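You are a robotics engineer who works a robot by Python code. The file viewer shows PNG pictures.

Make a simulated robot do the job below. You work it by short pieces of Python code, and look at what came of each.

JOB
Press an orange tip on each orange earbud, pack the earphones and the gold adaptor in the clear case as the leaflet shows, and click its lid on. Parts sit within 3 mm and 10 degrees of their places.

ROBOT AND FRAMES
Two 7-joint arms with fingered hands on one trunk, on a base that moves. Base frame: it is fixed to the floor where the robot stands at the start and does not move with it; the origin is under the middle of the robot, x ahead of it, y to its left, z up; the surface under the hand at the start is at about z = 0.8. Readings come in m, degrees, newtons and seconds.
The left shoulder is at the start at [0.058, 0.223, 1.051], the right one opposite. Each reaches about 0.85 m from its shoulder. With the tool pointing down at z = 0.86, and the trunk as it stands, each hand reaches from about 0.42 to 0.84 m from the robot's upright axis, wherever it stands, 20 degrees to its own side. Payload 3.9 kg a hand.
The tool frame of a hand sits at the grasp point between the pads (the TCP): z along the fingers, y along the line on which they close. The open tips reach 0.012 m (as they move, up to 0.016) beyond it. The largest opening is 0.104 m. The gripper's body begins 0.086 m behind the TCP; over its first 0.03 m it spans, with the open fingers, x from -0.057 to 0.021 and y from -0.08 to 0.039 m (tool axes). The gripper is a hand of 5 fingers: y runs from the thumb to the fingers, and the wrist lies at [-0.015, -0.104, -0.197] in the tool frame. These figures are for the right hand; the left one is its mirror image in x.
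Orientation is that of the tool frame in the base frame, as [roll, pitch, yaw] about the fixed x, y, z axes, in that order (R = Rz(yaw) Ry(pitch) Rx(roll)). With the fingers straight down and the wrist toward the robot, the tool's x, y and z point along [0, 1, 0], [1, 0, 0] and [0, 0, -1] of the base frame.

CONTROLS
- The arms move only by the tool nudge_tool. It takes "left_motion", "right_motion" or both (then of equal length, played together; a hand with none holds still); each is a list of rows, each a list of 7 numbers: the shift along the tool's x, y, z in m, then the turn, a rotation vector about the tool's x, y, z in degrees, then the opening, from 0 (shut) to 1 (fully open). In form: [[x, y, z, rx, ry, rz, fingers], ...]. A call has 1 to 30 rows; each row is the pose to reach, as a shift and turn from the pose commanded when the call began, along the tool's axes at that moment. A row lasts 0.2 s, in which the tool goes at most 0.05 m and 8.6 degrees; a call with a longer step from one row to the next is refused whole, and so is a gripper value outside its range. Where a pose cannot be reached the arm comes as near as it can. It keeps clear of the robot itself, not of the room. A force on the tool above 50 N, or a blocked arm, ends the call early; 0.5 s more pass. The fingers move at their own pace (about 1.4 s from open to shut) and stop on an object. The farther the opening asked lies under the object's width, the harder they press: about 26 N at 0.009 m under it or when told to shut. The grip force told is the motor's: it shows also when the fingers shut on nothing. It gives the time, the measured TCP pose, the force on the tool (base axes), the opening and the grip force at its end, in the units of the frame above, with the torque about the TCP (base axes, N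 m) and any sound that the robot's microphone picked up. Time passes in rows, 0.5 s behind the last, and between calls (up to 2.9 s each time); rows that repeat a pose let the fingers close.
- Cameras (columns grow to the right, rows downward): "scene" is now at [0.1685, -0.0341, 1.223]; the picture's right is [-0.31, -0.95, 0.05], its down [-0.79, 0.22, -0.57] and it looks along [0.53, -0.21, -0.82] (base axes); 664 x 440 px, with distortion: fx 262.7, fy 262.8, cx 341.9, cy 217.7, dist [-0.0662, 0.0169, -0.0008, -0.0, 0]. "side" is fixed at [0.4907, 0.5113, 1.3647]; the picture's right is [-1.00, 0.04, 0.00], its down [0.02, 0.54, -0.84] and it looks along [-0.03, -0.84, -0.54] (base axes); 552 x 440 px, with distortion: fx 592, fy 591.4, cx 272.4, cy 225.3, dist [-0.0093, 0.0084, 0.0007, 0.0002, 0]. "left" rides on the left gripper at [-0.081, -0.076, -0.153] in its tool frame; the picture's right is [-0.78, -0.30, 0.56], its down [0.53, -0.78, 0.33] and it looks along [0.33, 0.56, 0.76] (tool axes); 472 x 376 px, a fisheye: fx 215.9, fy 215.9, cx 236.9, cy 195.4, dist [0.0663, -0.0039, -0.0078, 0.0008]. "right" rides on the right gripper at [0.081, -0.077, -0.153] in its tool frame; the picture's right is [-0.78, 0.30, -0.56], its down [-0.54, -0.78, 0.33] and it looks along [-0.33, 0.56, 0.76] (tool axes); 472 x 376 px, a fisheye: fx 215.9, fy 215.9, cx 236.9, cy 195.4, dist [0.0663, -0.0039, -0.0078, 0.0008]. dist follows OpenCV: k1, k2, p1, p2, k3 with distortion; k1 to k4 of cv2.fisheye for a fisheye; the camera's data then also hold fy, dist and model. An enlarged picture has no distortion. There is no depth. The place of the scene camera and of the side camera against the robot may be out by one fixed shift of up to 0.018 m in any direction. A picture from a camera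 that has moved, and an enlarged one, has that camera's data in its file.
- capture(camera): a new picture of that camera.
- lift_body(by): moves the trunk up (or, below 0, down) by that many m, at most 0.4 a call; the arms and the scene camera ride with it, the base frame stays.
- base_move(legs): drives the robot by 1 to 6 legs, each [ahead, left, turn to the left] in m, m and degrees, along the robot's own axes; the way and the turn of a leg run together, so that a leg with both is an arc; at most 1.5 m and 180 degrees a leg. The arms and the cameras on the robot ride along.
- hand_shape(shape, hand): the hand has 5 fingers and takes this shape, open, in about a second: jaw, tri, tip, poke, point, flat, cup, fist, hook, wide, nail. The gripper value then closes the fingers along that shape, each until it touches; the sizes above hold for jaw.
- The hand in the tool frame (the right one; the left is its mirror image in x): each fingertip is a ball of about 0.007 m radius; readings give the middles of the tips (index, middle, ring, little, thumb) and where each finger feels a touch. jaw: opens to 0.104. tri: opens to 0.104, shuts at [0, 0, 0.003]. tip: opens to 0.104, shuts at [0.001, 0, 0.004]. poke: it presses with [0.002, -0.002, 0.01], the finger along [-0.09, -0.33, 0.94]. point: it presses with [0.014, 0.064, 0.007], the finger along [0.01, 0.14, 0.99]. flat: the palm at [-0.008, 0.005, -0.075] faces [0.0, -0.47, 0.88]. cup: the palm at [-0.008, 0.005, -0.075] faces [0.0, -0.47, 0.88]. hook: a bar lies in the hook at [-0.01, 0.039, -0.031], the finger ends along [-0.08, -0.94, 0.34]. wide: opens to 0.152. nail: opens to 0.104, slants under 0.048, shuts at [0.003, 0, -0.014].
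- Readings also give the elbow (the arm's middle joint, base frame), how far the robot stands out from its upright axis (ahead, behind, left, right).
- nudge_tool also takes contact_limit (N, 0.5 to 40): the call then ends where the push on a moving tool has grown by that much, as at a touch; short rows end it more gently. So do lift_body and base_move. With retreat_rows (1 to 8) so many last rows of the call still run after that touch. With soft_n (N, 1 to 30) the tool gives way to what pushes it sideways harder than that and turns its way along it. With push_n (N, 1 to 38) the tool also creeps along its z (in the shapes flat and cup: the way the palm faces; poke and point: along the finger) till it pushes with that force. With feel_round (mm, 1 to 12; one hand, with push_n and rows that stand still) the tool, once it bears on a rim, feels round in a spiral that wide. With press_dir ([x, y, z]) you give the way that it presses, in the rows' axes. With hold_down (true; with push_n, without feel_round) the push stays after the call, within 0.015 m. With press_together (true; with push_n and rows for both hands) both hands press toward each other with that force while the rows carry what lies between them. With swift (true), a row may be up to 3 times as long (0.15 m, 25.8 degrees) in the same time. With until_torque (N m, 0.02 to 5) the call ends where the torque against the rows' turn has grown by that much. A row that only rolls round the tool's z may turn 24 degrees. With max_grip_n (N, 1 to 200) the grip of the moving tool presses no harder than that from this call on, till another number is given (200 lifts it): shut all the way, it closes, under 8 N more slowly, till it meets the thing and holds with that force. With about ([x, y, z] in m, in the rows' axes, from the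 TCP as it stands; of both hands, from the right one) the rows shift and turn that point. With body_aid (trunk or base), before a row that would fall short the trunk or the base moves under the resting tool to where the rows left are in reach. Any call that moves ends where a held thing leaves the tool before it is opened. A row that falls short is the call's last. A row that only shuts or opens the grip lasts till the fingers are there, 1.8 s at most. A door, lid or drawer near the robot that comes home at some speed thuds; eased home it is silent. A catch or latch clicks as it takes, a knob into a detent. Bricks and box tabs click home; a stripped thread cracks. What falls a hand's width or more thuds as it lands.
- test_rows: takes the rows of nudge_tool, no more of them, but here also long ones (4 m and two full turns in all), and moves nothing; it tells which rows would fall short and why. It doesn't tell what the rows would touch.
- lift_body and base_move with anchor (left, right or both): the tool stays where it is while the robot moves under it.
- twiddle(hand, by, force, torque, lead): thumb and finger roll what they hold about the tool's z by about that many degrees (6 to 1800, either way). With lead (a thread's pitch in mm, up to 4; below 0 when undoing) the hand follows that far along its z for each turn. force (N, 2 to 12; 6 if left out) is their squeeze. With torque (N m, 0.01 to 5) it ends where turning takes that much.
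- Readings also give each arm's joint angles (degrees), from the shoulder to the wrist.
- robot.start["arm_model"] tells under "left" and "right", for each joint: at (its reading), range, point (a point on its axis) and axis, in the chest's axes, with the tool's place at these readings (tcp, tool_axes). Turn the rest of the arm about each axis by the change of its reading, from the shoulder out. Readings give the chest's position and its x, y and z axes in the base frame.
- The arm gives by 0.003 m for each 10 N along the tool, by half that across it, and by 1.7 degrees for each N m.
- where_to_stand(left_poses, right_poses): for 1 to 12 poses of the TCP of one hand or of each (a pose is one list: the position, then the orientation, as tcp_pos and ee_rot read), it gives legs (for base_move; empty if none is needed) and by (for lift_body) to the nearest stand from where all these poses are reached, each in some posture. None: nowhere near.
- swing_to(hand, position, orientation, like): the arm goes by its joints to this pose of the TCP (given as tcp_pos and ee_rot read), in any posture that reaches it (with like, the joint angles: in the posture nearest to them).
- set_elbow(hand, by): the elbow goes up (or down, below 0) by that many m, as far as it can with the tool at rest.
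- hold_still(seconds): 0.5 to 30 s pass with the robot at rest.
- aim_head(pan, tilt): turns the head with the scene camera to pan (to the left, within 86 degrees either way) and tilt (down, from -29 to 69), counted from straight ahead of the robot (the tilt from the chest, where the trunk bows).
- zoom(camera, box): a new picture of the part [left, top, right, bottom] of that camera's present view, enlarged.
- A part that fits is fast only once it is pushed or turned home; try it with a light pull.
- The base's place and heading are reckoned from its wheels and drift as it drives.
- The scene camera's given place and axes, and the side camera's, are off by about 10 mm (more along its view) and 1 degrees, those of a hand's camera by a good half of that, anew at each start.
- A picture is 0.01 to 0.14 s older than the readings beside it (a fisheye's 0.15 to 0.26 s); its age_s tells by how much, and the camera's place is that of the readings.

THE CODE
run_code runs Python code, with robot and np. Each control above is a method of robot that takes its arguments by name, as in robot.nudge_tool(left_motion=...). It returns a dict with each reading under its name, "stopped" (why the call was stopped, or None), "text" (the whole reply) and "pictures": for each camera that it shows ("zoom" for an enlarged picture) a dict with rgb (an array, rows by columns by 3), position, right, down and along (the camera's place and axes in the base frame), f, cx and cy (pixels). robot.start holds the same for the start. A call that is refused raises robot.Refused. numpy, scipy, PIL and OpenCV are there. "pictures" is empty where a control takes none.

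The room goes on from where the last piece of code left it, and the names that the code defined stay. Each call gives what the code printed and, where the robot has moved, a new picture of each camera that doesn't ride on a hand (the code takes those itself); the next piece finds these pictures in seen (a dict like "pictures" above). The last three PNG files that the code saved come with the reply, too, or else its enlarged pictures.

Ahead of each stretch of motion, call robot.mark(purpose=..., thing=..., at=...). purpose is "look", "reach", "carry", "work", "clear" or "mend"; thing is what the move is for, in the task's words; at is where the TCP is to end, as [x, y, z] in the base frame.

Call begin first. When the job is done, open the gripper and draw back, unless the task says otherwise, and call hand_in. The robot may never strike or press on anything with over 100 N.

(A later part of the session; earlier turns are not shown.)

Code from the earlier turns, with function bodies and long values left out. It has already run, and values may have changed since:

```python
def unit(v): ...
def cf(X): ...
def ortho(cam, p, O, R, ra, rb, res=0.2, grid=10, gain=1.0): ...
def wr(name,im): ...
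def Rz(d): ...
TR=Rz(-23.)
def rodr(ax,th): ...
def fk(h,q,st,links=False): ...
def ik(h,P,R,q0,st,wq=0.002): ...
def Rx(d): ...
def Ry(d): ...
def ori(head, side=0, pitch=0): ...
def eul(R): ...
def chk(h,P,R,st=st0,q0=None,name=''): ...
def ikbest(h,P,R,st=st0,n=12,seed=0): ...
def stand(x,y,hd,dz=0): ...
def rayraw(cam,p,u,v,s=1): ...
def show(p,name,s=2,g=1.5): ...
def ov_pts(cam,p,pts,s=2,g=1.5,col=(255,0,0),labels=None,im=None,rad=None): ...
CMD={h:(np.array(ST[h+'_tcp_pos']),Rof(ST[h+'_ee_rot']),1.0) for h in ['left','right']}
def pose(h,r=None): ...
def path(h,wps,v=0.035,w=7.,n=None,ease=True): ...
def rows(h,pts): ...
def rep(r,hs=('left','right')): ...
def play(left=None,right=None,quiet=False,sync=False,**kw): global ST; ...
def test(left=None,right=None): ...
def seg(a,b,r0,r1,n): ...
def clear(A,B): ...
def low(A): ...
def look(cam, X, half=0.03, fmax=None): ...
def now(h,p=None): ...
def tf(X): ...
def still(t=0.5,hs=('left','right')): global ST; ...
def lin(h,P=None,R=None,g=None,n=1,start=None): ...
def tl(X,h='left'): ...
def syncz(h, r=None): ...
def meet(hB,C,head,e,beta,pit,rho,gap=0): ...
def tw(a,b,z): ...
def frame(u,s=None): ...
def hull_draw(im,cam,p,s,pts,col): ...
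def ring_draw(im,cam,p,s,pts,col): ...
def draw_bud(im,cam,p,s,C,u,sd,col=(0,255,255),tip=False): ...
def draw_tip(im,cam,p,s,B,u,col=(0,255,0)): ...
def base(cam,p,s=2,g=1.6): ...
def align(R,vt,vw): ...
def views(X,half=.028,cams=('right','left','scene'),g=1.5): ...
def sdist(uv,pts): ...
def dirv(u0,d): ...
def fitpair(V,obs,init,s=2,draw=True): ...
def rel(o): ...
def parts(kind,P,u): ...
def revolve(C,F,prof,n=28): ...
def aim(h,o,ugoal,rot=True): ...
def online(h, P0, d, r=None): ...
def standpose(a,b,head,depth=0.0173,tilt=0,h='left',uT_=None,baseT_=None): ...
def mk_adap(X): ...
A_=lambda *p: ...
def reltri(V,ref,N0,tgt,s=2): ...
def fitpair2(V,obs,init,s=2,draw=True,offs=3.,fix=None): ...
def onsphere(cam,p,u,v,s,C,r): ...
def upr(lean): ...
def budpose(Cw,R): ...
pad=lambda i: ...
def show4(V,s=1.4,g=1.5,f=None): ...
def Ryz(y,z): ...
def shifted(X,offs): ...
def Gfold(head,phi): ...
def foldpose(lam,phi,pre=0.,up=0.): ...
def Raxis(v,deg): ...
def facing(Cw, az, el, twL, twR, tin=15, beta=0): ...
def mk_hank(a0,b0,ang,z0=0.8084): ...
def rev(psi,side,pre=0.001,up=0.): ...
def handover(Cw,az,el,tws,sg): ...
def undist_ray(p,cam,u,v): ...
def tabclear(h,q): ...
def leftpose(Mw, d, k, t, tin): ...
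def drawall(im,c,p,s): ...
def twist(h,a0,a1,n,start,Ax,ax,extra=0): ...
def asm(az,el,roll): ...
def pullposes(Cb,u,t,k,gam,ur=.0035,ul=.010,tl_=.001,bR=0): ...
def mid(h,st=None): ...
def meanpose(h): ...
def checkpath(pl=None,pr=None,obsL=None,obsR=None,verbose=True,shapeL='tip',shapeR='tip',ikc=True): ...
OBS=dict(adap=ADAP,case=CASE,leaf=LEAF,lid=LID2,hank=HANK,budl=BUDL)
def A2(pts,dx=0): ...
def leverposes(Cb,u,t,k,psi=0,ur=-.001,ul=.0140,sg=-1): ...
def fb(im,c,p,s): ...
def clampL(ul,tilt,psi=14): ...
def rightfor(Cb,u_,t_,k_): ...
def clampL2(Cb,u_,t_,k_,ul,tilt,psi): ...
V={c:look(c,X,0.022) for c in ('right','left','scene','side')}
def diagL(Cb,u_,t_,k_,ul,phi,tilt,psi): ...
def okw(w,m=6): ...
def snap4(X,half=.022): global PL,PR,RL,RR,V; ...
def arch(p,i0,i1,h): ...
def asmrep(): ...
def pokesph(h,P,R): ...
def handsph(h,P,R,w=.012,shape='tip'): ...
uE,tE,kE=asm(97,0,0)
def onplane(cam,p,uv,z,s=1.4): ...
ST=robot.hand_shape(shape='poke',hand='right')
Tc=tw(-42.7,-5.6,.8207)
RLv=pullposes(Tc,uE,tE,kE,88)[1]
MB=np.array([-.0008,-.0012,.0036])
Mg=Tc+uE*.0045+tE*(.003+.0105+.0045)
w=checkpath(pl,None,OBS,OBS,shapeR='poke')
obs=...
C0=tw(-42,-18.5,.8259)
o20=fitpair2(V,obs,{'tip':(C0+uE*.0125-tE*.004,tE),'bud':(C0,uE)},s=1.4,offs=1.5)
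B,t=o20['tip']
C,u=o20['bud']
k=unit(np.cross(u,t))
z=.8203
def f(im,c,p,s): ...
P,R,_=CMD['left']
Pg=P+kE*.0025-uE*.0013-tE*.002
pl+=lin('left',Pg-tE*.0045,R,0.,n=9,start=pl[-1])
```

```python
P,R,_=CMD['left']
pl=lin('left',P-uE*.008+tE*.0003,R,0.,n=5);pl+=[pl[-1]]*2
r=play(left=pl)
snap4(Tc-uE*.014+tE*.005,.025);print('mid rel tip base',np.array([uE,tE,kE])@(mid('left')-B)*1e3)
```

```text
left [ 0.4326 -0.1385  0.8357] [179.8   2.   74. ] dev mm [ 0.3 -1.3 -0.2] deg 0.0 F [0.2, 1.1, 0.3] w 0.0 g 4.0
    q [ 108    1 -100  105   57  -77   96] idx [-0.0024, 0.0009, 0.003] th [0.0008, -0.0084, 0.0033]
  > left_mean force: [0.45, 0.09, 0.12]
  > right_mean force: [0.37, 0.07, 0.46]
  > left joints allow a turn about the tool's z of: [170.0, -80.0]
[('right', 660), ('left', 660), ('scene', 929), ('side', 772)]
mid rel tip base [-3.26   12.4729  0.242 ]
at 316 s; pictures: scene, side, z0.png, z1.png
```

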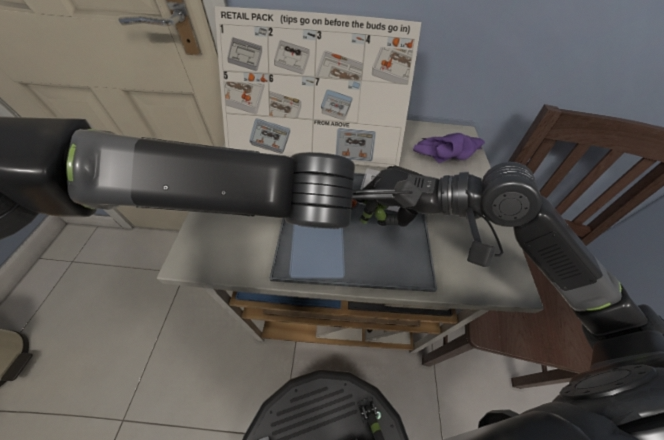

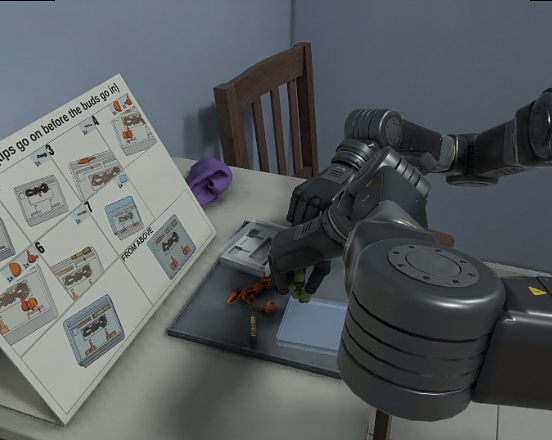

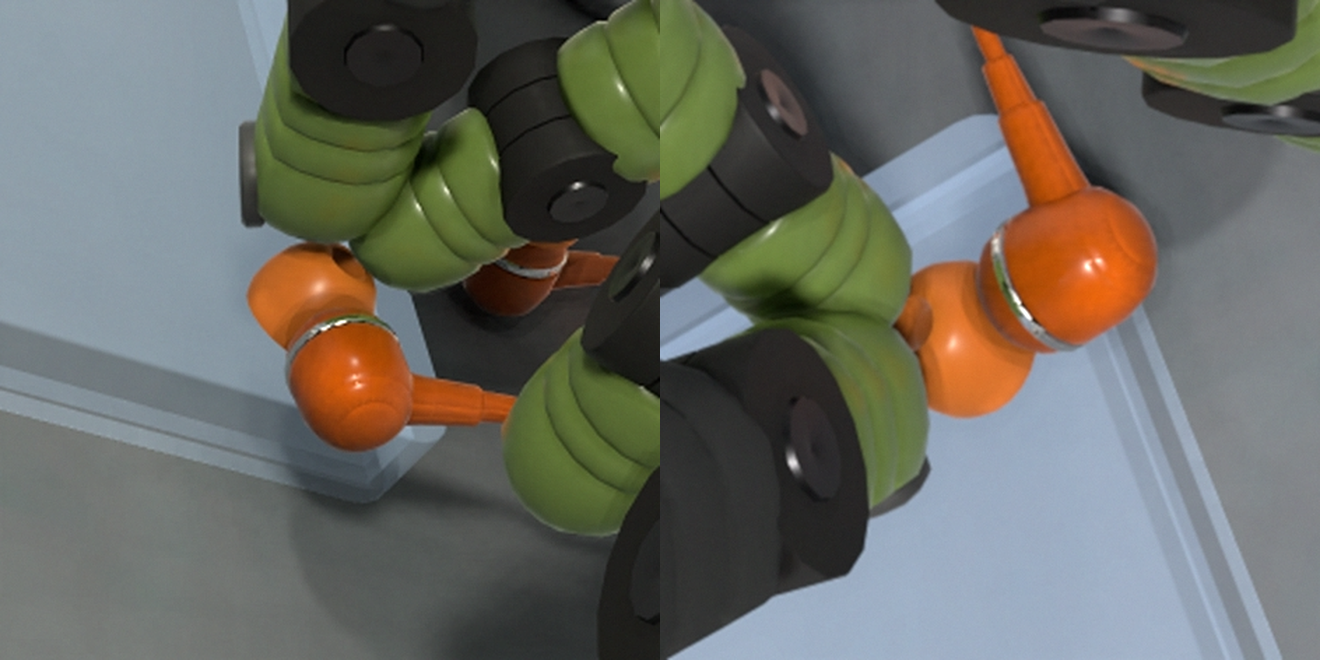

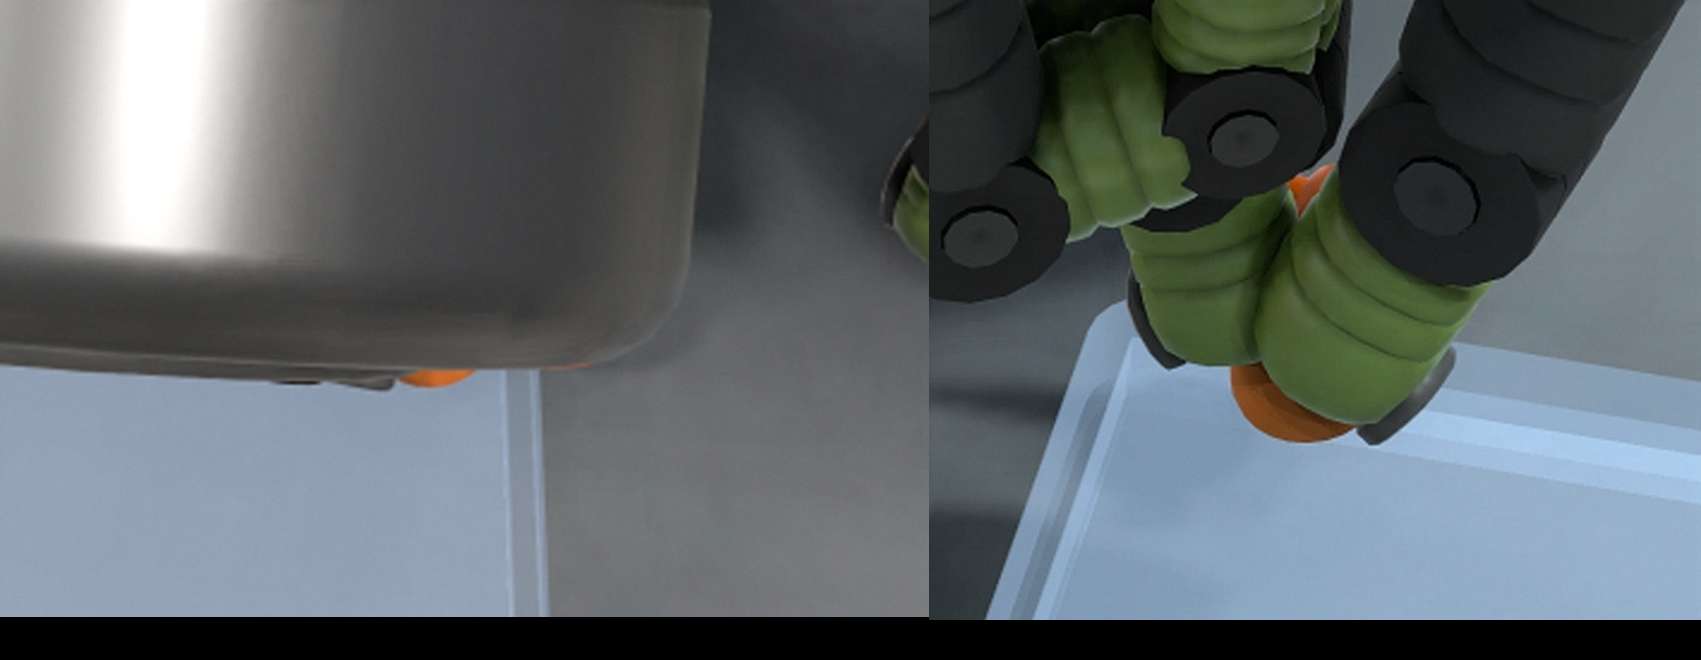

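```python
P,R,_=CMD['left']
pl=lin('left',P-uE*.0055-tE*.0002,R,0.,n=5);pl+=[pl[-1]]*2
r=play(left=pl)
snap4(Tc-uE*.020+tE*.003,.025);print('mid rel tip base',np.array([uE,tE,kE])@(mid('left')-B)*1e3)
```

```text
left [ 0.4319 -0.1433  0.8373] [179.8   2.   74. ] dev mm [ 1.1 -0.8  1.6] deg 0.0 F [-0.1, -0.3, -0.3] w 0.0 g 3.8
    q [ 108    0 -100  104   58  -78   96] idx [-0.001, -0.0003, 0.0028] th [0.0008, -0.0084, 0.0033]
  > left_mean force: [0.12, -0.13, 0.25]
  > right_mean force: [-0.05, 0.1, 0.09]
  > left joints allow a turn about the tool's z of: [170.0, -80.0]
[('right', 660), ('left', 660), ('scene', 929), ('side', 772)]
mid rel tip base [-8.3157 12.3644 -1.1648]
at 320 s; pictures: scene, side, z0.png, z1.png
```

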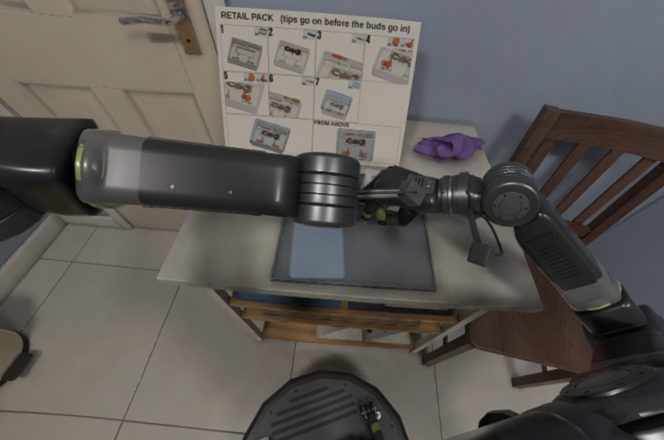

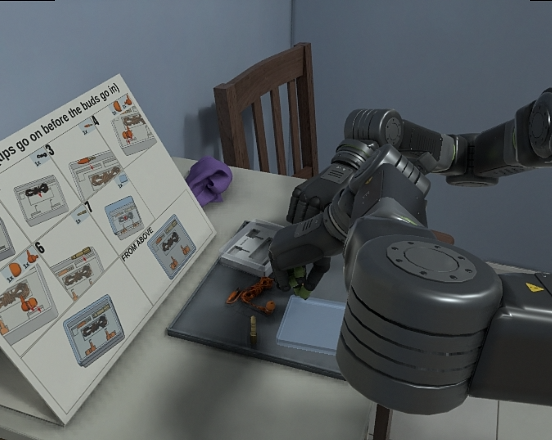

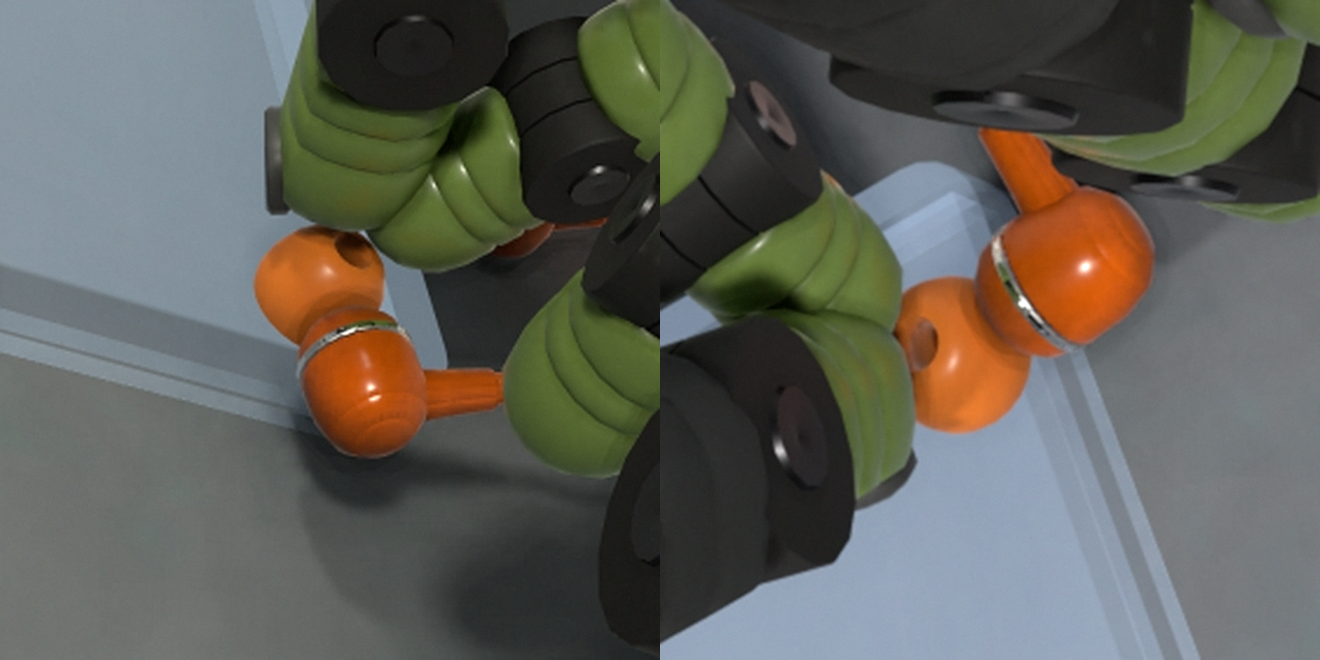

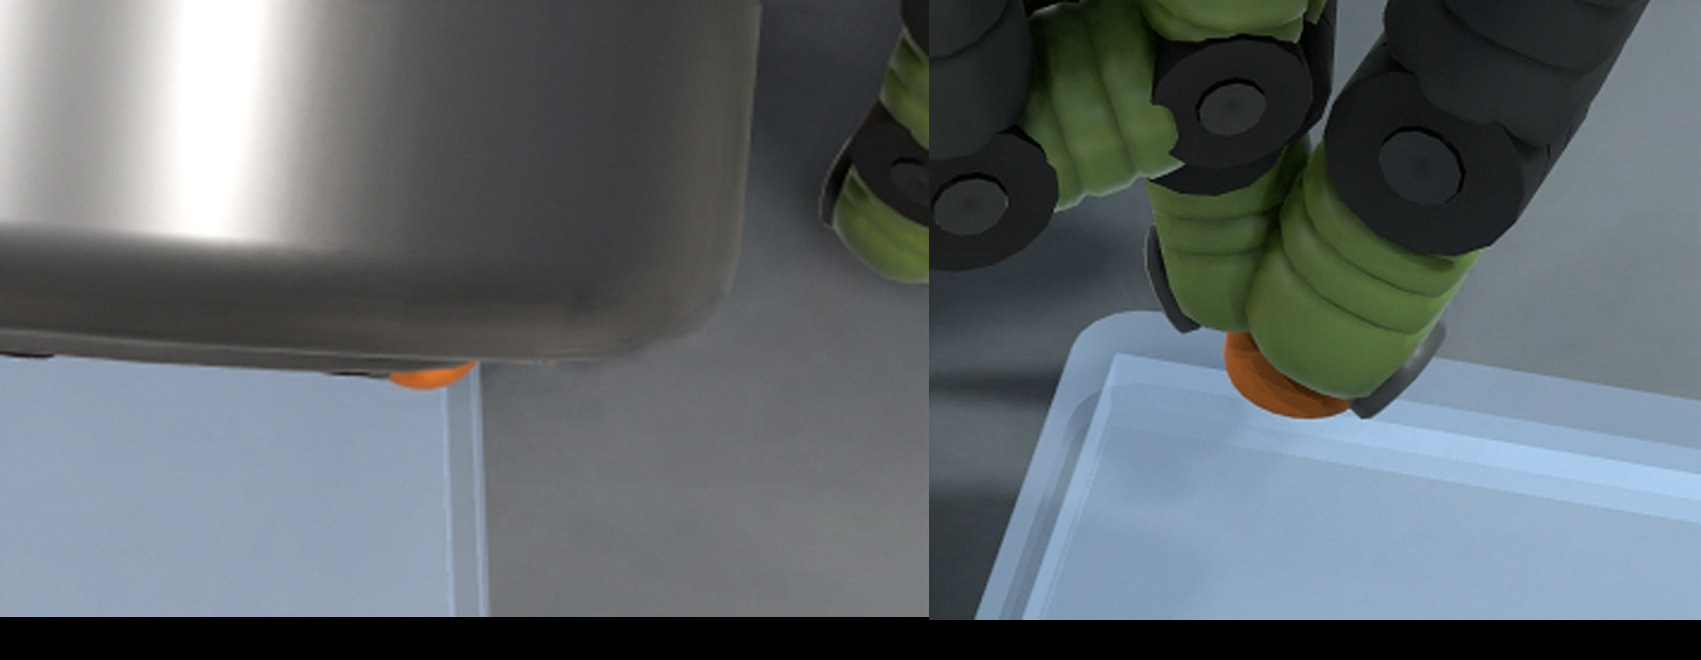

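```python
obs={('tip','right'):{'sil':A2([(315,226),(288,234),(264,258),(255,288),(263,315),(282,335),(298,343),(365,238),(381,260),(383,295)]),'hole':A2([(352,249)])[0]},
('bud','right'):{'body':A2([(297,370),(304,405),(325,440),(360,457),(395,452),(420,425),(415,350),(335,307)]),'ring':A2([(301,365),(322,340),(355,326),(385,325),(408,337)])},
('tip','left'):{'sil':A2([(950,276),(920,283),(903,298),(920,415),(945,431),(975,431),(1005,416),(1027,380),(975,279)],660),'hole':A2([(920,344)],660)[0]},
('bud','left'):{'body':A2([(976,280),(985,250),(1010,225),(1085,186),(1115,193),(1142,222),(1154,260),(1146,290),(1110,325),(1075,350),(1040,355),(1000,335)],660),'ring':A2([(998,245),(1008,285),(1035,322),(1068,346)],660)},
('tip','side'):{'sil':A2([(1226,340),(1228,370),(1245,397),(1280,414),(1315,418),(1345,411)],929)},
('tip','scene'):{'sil':A2([(390,376),(405,386),(430,389),(455,382),(472,365)])}}
C0=tw(-39,-33,.8245);u0=asm(108,0,0)[0]
o21=fitpair2(V,obs,{'tip':(C0+u0*.0125-tE*.0034,tE),'bud':(C0,u0)},s=1.4,offs=1.5)
B,t=o21['tip'];C,u=o21['bud'];k=unit(np.cross(u,t));tp=np.cross(k,u);asmrep();print('tip base',tf(B),'t',TR.T@t,'mid-left rel tip base',np.array([uE,tE,kE])@(mid('left')-B)*1e3)
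z=.8203
print('scene',[tf(onplane('scene',V['scene'],q,z))[:2] for q in ((480,380),(490,610),(472,380))],'left',[tf(onplane('left',V['left'],(q[0]-660,q[1]),z))[:2] for q in ((1045,365),(1165,650))],'right',[tf(onplane('right',V['right'],q,z))[:2] for q in ((290,345),(5,266))],'side',[tf(onplane('side',V['side'],(q[0]-929,q[1]),z))[:2] for q in ((1450,361),(1695,399))])
def f(im,c,p,s):
    draw_tip(im,c,p,s,B,t);draw_bud(im,c,p,s,C,u,k);fb(im,c,p,s)
show4(V,f=f)
```

```text
rms 1.02 offsets [[0.1, -0.5], [0.3, -0.0], [0.3, 0.1], [-0.4, 0.4]] scale % [-0.1 -3. ]
kink 96.39649323534688 base in (u,t,k) [12.2467 -2.4956  0.1564]
right u [0.4532 0.7616 0.4633] t [ 0.1081  0.3544 -0.9288] balls in asm [array([-29.4,  32.7, -11. ]), array([-50.6,  71.1, -20. ])]
left u [ 0.9934 -0.1105  0.0312] t [-0.0963 -0.1354 -0.9861] balls in asm [array([16.3, 10.5,  7.2]), array([19. , 11.2, -0.6])]
az/el/roll 103.37305366187069 -3.8278330936433744 -8.470533337218265 [-38.8 -33.   10.3]
tip base [-41.1 -21.2   7. ] t [-0.1319 -0.0782  0.9882] mid-left rel tip base [ 6.423  13.2675  0.4559]
scene [array([-45.3, -27.4]), array([-70.4, -30.4]), array([-45.4, -26.6])] left [array([-44.1, -27.8]), array([-67.2, -31.8])] right [array([-43.3, -26.4]), array([-74.2, -30.4])] side [array([-51.9, -27. ]), array([-71.7, -29.7])]
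[('right', 660), ('left', 660), ('scene', 929), ('side', 772)]
at 323 s; pictures: z0.png, z1.png
```

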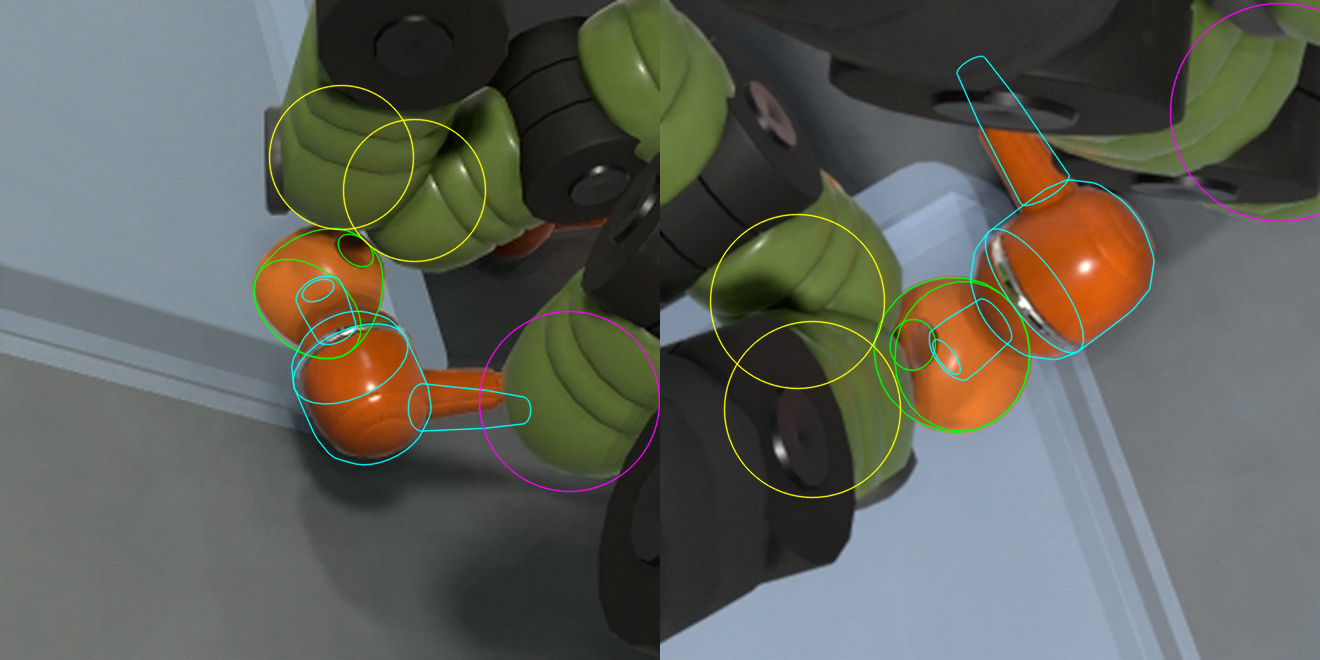

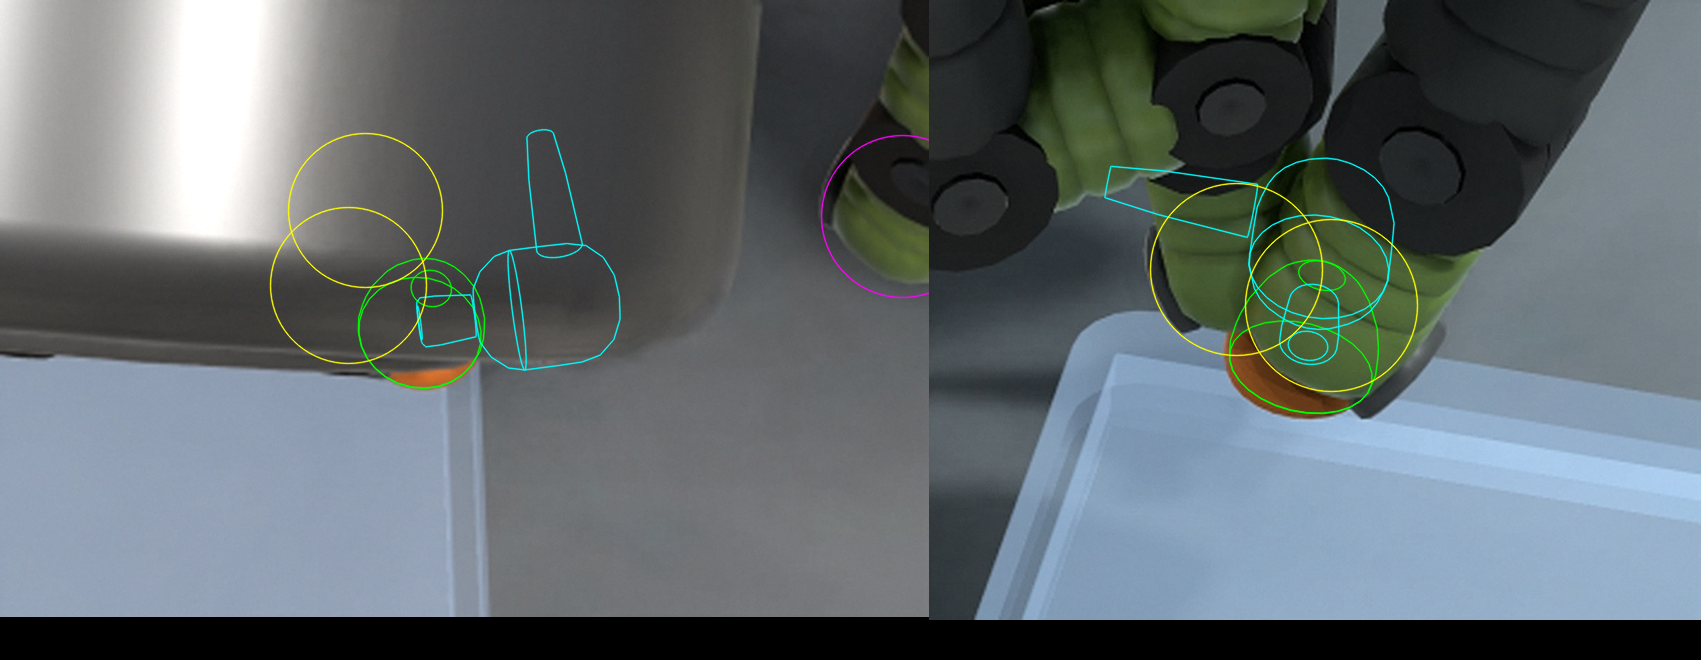

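```python
import inspect
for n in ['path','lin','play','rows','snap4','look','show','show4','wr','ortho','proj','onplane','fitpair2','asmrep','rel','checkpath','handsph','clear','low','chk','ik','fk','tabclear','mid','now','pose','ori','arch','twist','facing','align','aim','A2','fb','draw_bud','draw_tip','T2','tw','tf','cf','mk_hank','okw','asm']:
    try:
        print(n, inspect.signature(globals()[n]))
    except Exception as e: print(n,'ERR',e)
print({h:(np.round(CMD[h][0],4),np.round(eul(CMD[h][1]),1),CMD[h][2]) for h in CMD})
print(B,t,C,u,k)
print(list(ST.keys()))
```

```text
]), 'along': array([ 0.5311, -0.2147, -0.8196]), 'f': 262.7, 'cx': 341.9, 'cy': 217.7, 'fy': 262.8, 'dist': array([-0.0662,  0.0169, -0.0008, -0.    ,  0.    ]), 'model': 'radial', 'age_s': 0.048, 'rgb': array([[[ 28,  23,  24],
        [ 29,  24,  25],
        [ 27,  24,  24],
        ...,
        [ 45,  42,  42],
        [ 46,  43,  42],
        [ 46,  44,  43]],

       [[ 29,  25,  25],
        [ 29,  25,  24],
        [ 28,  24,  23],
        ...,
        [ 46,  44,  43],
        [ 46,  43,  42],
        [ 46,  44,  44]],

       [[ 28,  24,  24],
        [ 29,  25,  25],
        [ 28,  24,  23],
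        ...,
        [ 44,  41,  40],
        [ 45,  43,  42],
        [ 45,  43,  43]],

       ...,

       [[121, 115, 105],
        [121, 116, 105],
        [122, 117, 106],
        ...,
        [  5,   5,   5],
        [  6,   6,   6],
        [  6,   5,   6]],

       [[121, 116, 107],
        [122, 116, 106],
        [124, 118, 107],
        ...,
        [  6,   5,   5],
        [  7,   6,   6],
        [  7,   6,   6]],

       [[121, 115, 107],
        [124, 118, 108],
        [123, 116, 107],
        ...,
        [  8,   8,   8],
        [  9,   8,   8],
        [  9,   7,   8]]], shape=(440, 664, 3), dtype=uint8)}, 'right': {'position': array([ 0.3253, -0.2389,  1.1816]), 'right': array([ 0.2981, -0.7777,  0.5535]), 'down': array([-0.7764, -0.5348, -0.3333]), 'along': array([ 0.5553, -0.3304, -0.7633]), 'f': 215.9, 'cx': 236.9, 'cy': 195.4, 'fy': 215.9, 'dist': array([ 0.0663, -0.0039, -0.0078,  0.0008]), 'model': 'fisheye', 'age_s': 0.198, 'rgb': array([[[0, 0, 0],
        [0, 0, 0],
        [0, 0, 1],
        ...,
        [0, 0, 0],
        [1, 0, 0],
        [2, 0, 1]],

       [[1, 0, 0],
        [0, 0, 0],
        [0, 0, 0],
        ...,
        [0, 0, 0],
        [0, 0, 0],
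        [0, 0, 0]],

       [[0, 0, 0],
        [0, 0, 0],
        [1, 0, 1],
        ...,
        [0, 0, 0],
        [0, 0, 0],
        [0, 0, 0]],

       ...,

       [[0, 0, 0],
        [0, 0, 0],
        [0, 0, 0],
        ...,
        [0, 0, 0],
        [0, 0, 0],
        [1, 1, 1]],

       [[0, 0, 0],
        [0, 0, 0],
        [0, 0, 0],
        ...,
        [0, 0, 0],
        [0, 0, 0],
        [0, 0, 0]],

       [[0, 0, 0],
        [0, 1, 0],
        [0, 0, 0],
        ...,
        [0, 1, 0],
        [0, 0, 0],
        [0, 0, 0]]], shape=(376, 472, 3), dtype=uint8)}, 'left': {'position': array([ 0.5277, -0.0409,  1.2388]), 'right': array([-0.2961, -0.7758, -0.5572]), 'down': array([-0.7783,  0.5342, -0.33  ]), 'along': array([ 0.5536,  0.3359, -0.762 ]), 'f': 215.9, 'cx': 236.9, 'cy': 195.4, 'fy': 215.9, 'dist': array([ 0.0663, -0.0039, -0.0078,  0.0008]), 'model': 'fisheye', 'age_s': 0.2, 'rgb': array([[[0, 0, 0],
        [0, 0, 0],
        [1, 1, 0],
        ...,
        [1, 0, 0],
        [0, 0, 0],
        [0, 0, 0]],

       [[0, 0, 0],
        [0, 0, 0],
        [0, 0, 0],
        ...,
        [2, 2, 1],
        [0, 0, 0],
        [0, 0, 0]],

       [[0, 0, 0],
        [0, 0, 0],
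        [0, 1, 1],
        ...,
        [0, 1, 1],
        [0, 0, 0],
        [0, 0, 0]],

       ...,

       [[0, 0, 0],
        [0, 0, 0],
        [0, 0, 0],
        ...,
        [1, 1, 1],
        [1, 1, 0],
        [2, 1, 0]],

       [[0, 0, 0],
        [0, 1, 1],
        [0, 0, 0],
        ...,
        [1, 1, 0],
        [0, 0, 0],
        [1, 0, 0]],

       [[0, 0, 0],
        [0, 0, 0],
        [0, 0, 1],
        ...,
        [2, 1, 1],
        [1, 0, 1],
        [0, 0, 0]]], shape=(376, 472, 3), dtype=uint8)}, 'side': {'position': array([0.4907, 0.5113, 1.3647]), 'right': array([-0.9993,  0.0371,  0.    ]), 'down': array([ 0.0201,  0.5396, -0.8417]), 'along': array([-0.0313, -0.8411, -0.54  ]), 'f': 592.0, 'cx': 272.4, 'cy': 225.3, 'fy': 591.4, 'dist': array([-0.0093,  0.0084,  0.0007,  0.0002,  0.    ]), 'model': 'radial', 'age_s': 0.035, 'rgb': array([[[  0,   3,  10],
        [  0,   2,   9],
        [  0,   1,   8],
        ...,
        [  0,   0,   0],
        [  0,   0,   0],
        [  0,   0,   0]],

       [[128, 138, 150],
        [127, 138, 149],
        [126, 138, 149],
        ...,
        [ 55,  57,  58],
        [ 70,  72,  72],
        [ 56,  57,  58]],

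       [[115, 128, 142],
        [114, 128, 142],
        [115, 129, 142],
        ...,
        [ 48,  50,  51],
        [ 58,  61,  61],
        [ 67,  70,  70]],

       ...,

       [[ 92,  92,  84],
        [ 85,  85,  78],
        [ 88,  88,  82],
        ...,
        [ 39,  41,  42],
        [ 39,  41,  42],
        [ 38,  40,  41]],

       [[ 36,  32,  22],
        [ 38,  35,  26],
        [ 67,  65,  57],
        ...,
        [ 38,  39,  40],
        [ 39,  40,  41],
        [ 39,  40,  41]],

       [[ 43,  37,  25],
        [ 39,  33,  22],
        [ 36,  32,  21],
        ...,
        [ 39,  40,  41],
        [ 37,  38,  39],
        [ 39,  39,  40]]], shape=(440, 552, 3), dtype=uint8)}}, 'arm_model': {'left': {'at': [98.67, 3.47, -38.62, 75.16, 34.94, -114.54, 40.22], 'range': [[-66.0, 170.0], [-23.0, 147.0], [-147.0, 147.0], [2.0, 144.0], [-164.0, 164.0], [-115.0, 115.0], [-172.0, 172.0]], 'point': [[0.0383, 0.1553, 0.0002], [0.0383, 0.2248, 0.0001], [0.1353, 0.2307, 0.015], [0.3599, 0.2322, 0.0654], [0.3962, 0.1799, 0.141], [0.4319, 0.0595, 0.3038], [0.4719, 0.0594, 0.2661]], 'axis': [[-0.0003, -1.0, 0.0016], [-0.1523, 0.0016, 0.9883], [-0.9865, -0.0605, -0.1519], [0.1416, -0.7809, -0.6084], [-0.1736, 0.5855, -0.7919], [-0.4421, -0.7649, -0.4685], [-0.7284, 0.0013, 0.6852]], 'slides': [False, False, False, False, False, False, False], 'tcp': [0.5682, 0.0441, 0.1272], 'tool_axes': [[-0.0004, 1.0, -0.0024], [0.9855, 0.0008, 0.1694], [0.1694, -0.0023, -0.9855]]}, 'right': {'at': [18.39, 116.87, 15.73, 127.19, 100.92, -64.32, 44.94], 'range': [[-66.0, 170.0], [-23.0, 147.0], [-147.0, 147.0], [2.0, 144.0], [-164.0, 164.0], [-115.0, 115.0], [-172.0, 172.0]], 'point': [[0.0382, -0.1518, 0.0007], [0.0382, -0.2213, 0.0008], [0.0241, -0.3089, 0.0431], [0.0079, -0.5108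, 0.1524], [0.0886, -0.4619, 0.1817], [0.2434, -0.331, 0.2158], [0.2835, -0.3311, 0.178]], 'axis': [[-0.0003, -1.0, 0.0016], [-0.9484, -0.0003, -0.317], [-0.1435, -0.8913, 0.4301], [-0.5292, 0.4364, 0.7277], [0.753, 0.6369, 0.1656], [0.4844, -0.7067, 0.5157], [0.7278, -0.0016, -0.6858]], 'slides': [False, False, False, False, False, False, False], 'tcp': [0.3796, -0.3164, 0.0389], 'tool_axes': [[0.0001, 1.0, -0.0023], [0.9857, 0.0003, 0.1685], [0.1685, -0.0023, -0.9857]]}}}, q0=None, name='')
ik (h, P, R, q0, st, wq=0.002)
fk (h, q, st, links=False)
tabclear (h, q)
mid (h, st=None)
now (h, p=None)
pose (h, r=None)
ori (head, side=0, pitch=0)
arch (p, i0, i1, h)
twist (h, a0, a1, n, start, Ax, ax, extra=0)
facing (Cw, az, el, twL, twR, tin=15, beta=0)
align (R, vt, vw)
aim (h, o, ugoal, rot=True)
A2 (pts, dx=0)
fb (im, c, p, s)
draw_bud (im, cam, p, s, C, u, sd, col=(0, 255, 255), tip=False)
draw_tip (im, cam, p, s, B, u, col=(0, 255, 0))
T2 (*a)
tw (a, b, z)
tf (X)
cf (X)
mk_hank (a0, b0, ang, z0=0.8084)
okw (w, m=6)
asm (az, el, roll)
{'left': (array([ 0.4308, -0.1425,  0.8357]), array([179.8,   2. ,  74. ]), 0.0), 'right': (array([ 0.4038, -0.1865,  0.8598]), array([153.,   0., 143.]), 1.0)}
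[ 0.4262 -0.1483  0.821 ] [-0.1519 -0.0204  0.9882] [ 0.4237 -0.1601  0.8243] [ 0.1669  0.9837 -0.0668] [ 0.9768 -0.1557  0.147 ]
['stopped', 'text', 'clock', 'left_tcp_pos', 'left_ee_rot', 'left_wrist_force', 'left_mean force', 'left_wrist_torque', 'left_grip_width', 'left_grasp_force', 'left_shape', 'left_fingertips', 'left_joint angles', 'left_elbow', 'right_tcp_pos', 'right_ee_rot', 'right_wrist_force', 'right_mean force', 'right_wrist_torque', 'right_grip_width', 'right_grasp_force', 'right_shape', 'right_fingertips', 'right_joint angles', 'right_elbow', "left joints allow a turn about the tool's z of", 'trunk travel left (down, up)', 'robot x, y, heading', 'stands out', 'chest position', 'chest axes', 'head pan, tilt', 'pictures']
at 323 s; pictures: none, as the robot has not moved
```

```python
def sig(f):
    out=[]
    for p in inspect.signature(f).parameters.values():
        d=p.default
        if d is inspect._empty: out.append(('*' if p.kind==p.VAR_POSITIONAL else '**' if p.kind==p.VAR_KEYWORD else '')+p.name)
        else:
            s=repr(d); out.append(p.name+'='+(s if len(s)<25 else '..'))
    return '('+', '.join(out)+')'
for n in ['path','lin','play','rows','snap4','look','show','show4','wr','ortho','proj','onplane','fitpair2','asmrep','rel','checkpath','handsph','clear','low','chk']:
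    print(n,sig(globals()[n]))
print(ST['text'][:2500])
snap4(B+t*0.004,0.03)
```

```text
path (h, wps, v=0.035, w=7.0, n=None, ease=True)
lin (h, P=None, R=None, g=None, n=1, start=None)
play (left=None, right=None, quiet=False, sync=False, **kw)
rows (h, pts)
snap4 (X, half=0.022)
look (cam, X, half=0.03, fmax=None)
show (p, name, s=2, g=1.5)
show4 (V, s=1.4, g=1.5, f=None)
wr (name, im)
ortho (cam, p, O, R, ra, rb, res=0.2, grid=10, gain=1.0)
proj (cam, p, X, s=1, cal=None)
onplane (cam, p, uv, z, s=1.4)
fitpair2 (V, obs, init, s=2, draw=True, offs=3.0, fix=None)
asmrep ()
rel (o)
checkpath (pl=None, pr=None, obsL=None, obsR=None, verbose=True, shapeL='tip', shapeR='tip', ikc=True)
handsph (h, P, R, w=0.012, shape='tip')
clear (A, B)
low (A)
chk (h, P, R, st=.., q0=None, name='')
clock: 317.6
left_tcp_pos: [0.4319, -0.1433, 0.8373]
left_ee_rot: [179.8, 2.0, 74.0]
left_wrist_force: [-0.1, -0.3, -0.3]
left_mean force: [0.12, -0.13, 0.25]
left_wrist_torque: [-0.01, 0.0, 0.04]
left_grip_width: 0.0
left_grasp_force: 3.8
left_shape: tip
left_fingertips: [[-0.001, -0.0003, 0.0028], [0.0091, -0.003, -0.0552], [0.0248, -0.0061, -0.0623], [0.0361, -0.0058, -0.0679], [0.0008, -0.0084, 0.0033]]
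left_joint angles: [108.0, -0.1, -99.7, 104.1, 57.5, -77.5, 95.9]
left_elbow: [0.3805, 0.2026, 1.092]
right_tcp_pos: [0.4054, -0.1859, 0.8606]
right_ee_rot: [153.0, 0.2, 143.4]
right_wrist_force: [0.2, 0.9, 0.6]
right_mean force: [-0.05, 0.1, 0.09]
right_wrist_torque: [-0.01, 0.0, 0.0]
right_grip_width: 0.0
right_grasp_force: 0.1
right_shape: poke
right_fingertips: [[0.0016, -0.001, 0.0036], [-0.0085, -0.0039, -0.0466], [-0.0254, -0.007, -0.0557], [-0.0371, -0.0082, -0.0617], [0.006, -0.0045, -0.0408]]
right_joint angles: [9.7, 54.6, 4.8, 134.8, 83.2, -55.3, -17.4]
right_elbow: [0.0799, -0.489, 0.8598]
left joints allow a turn about the tool's z of: [170.0, -80.0]
trunk travel left (down, up): [-0.173, 0.219]
robot x, y, heading: [0.0013, 0.0006, 0.0]
stands out: [0.479, 0.425, 0.276, 0.574]
chest position: [0.0212, -0.0016, 1.0546]
chest axes: [[0.9852, 0.0003, -0.1712], [0.0, 1.0, 0.002], [0.1712, -0.0019, 0.9852]]
head pan, tilt: [-18.1, 45.9]
[('right', 660), ('left', 660), ('scene', 929), ('side', 772)]
at 323 s; pictures: z0.png, z1.png
```

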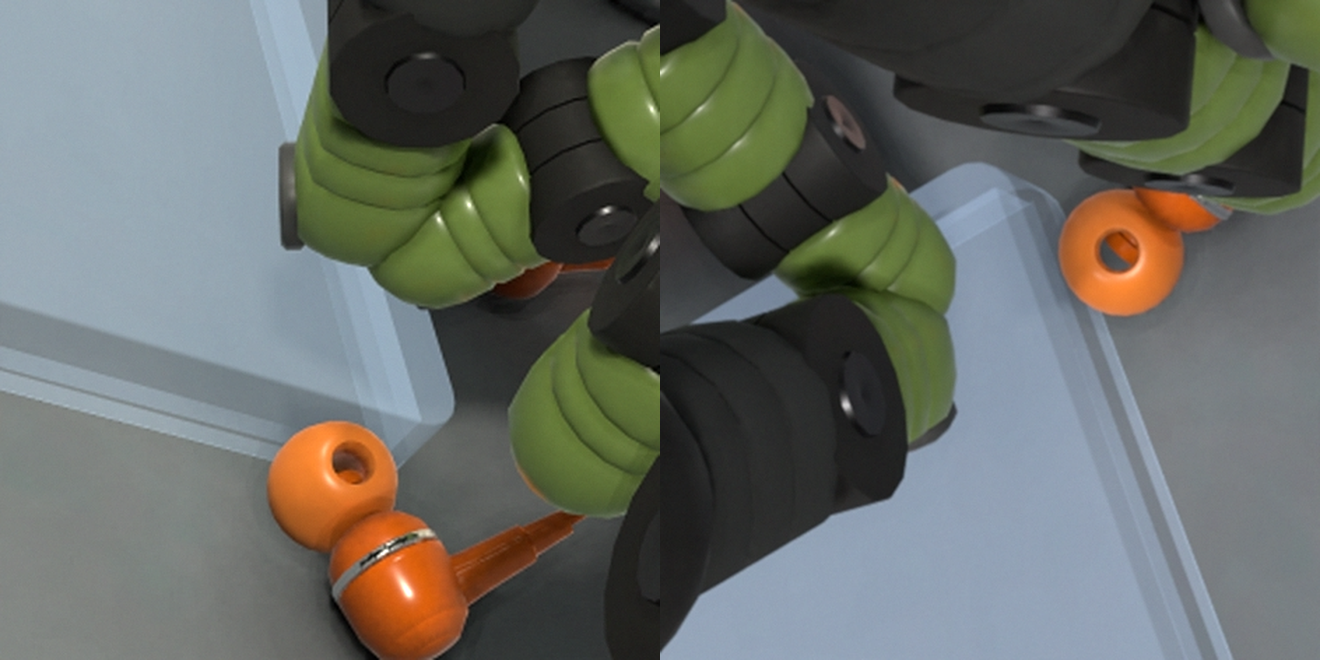

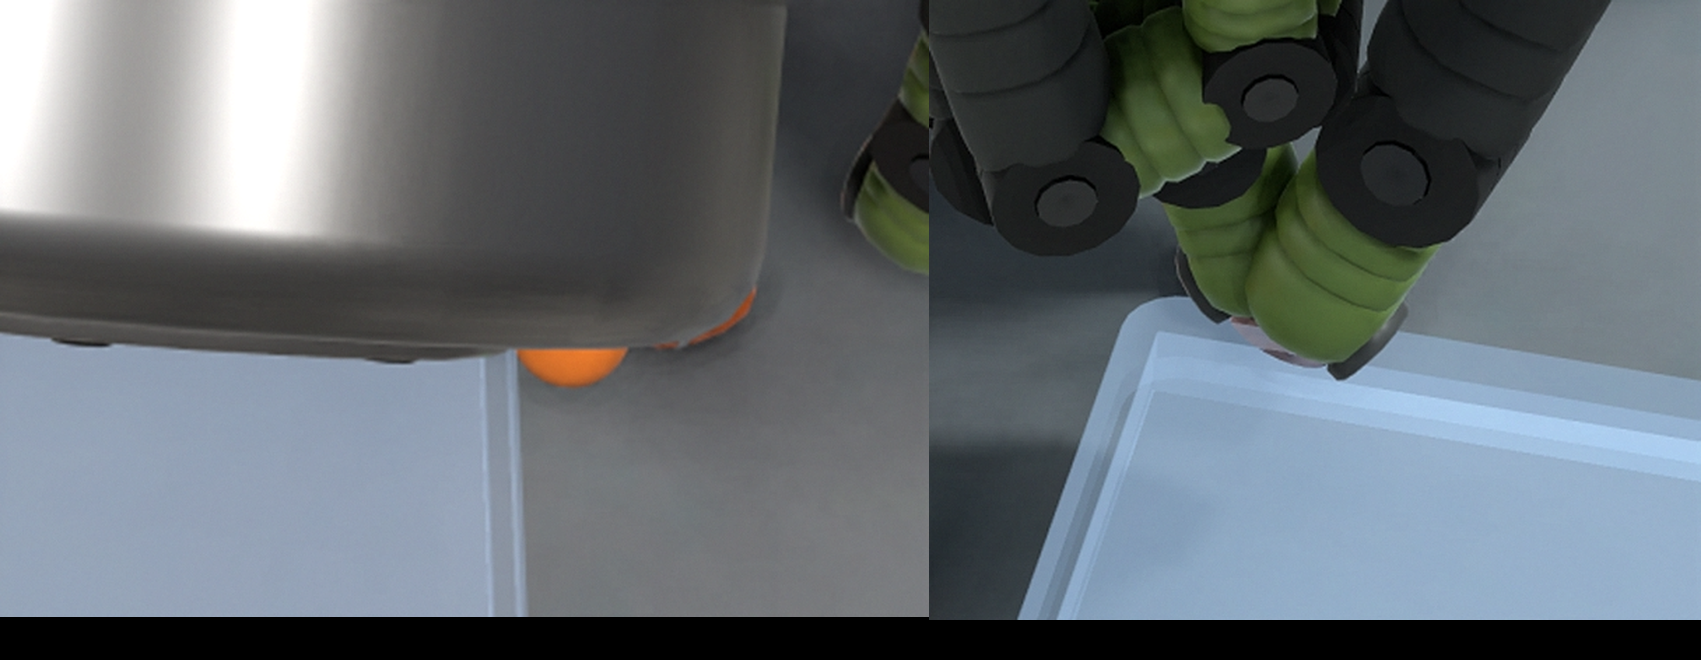

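```python
snap4(tw(-55,-35,0.815),0.04)
ST=robot.hold_still(seconds=0.5) if False else ST
```

```text
[('right', 660), ('left', 660), ('scene', 929), ('side', 772)]
at 323 s; pictures: z0.png, z1.png
```

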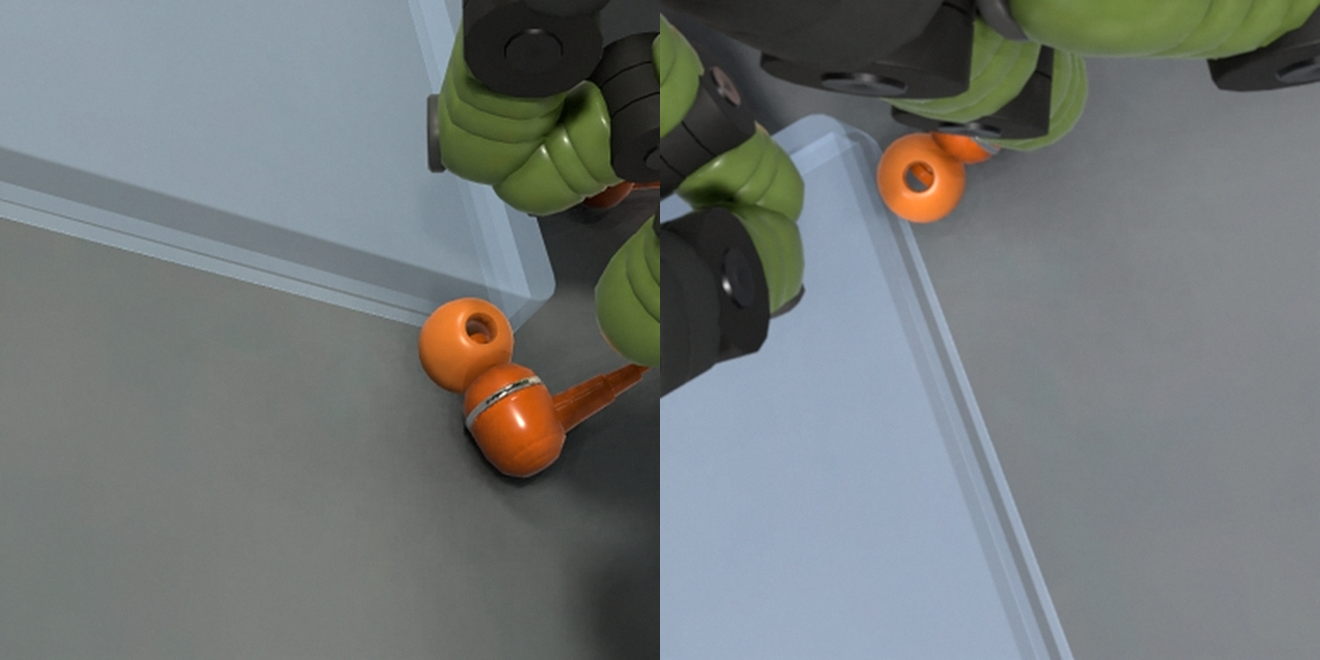

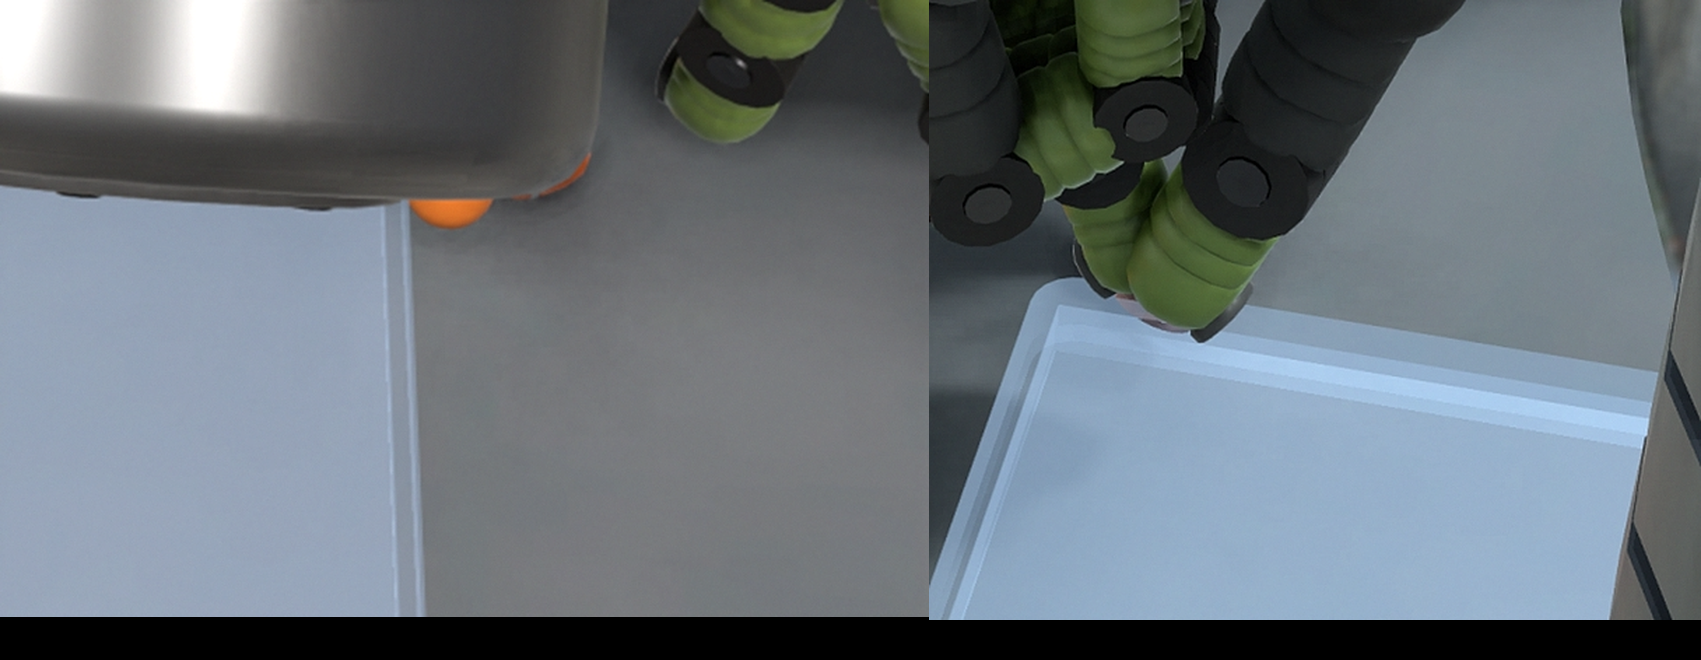

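```python
Xr=onplane('right',V['right'],(490,385),0.815)
print(np.round(tf(Xr),1))
snap4(Xr,0.022)
print(o21.keys() if hasattr(o21,'keys') else type(o21))
print({k_:(np.round(v,4) if isinstance(v,np.ndarray) else v) for k_,v in o21.items()})
```

```text
[-32.8 -37.4   1. ]
[('right', 660), ('left', 660), ('scene', 929), ('side', 772)]
dict_keys(['tip', 'bud'])
{'tip': (array([ 0.4262, -0.1483,  0.821 ]), array([-0.1519, -0.0204,  0.9882])), 'bud': (array([ 0.4237, -0.1601,  0.8243]), array([ 0.1669,  0.9837, -0.0668]))}
at 323 s; pictures: z0.png, z1.png
```

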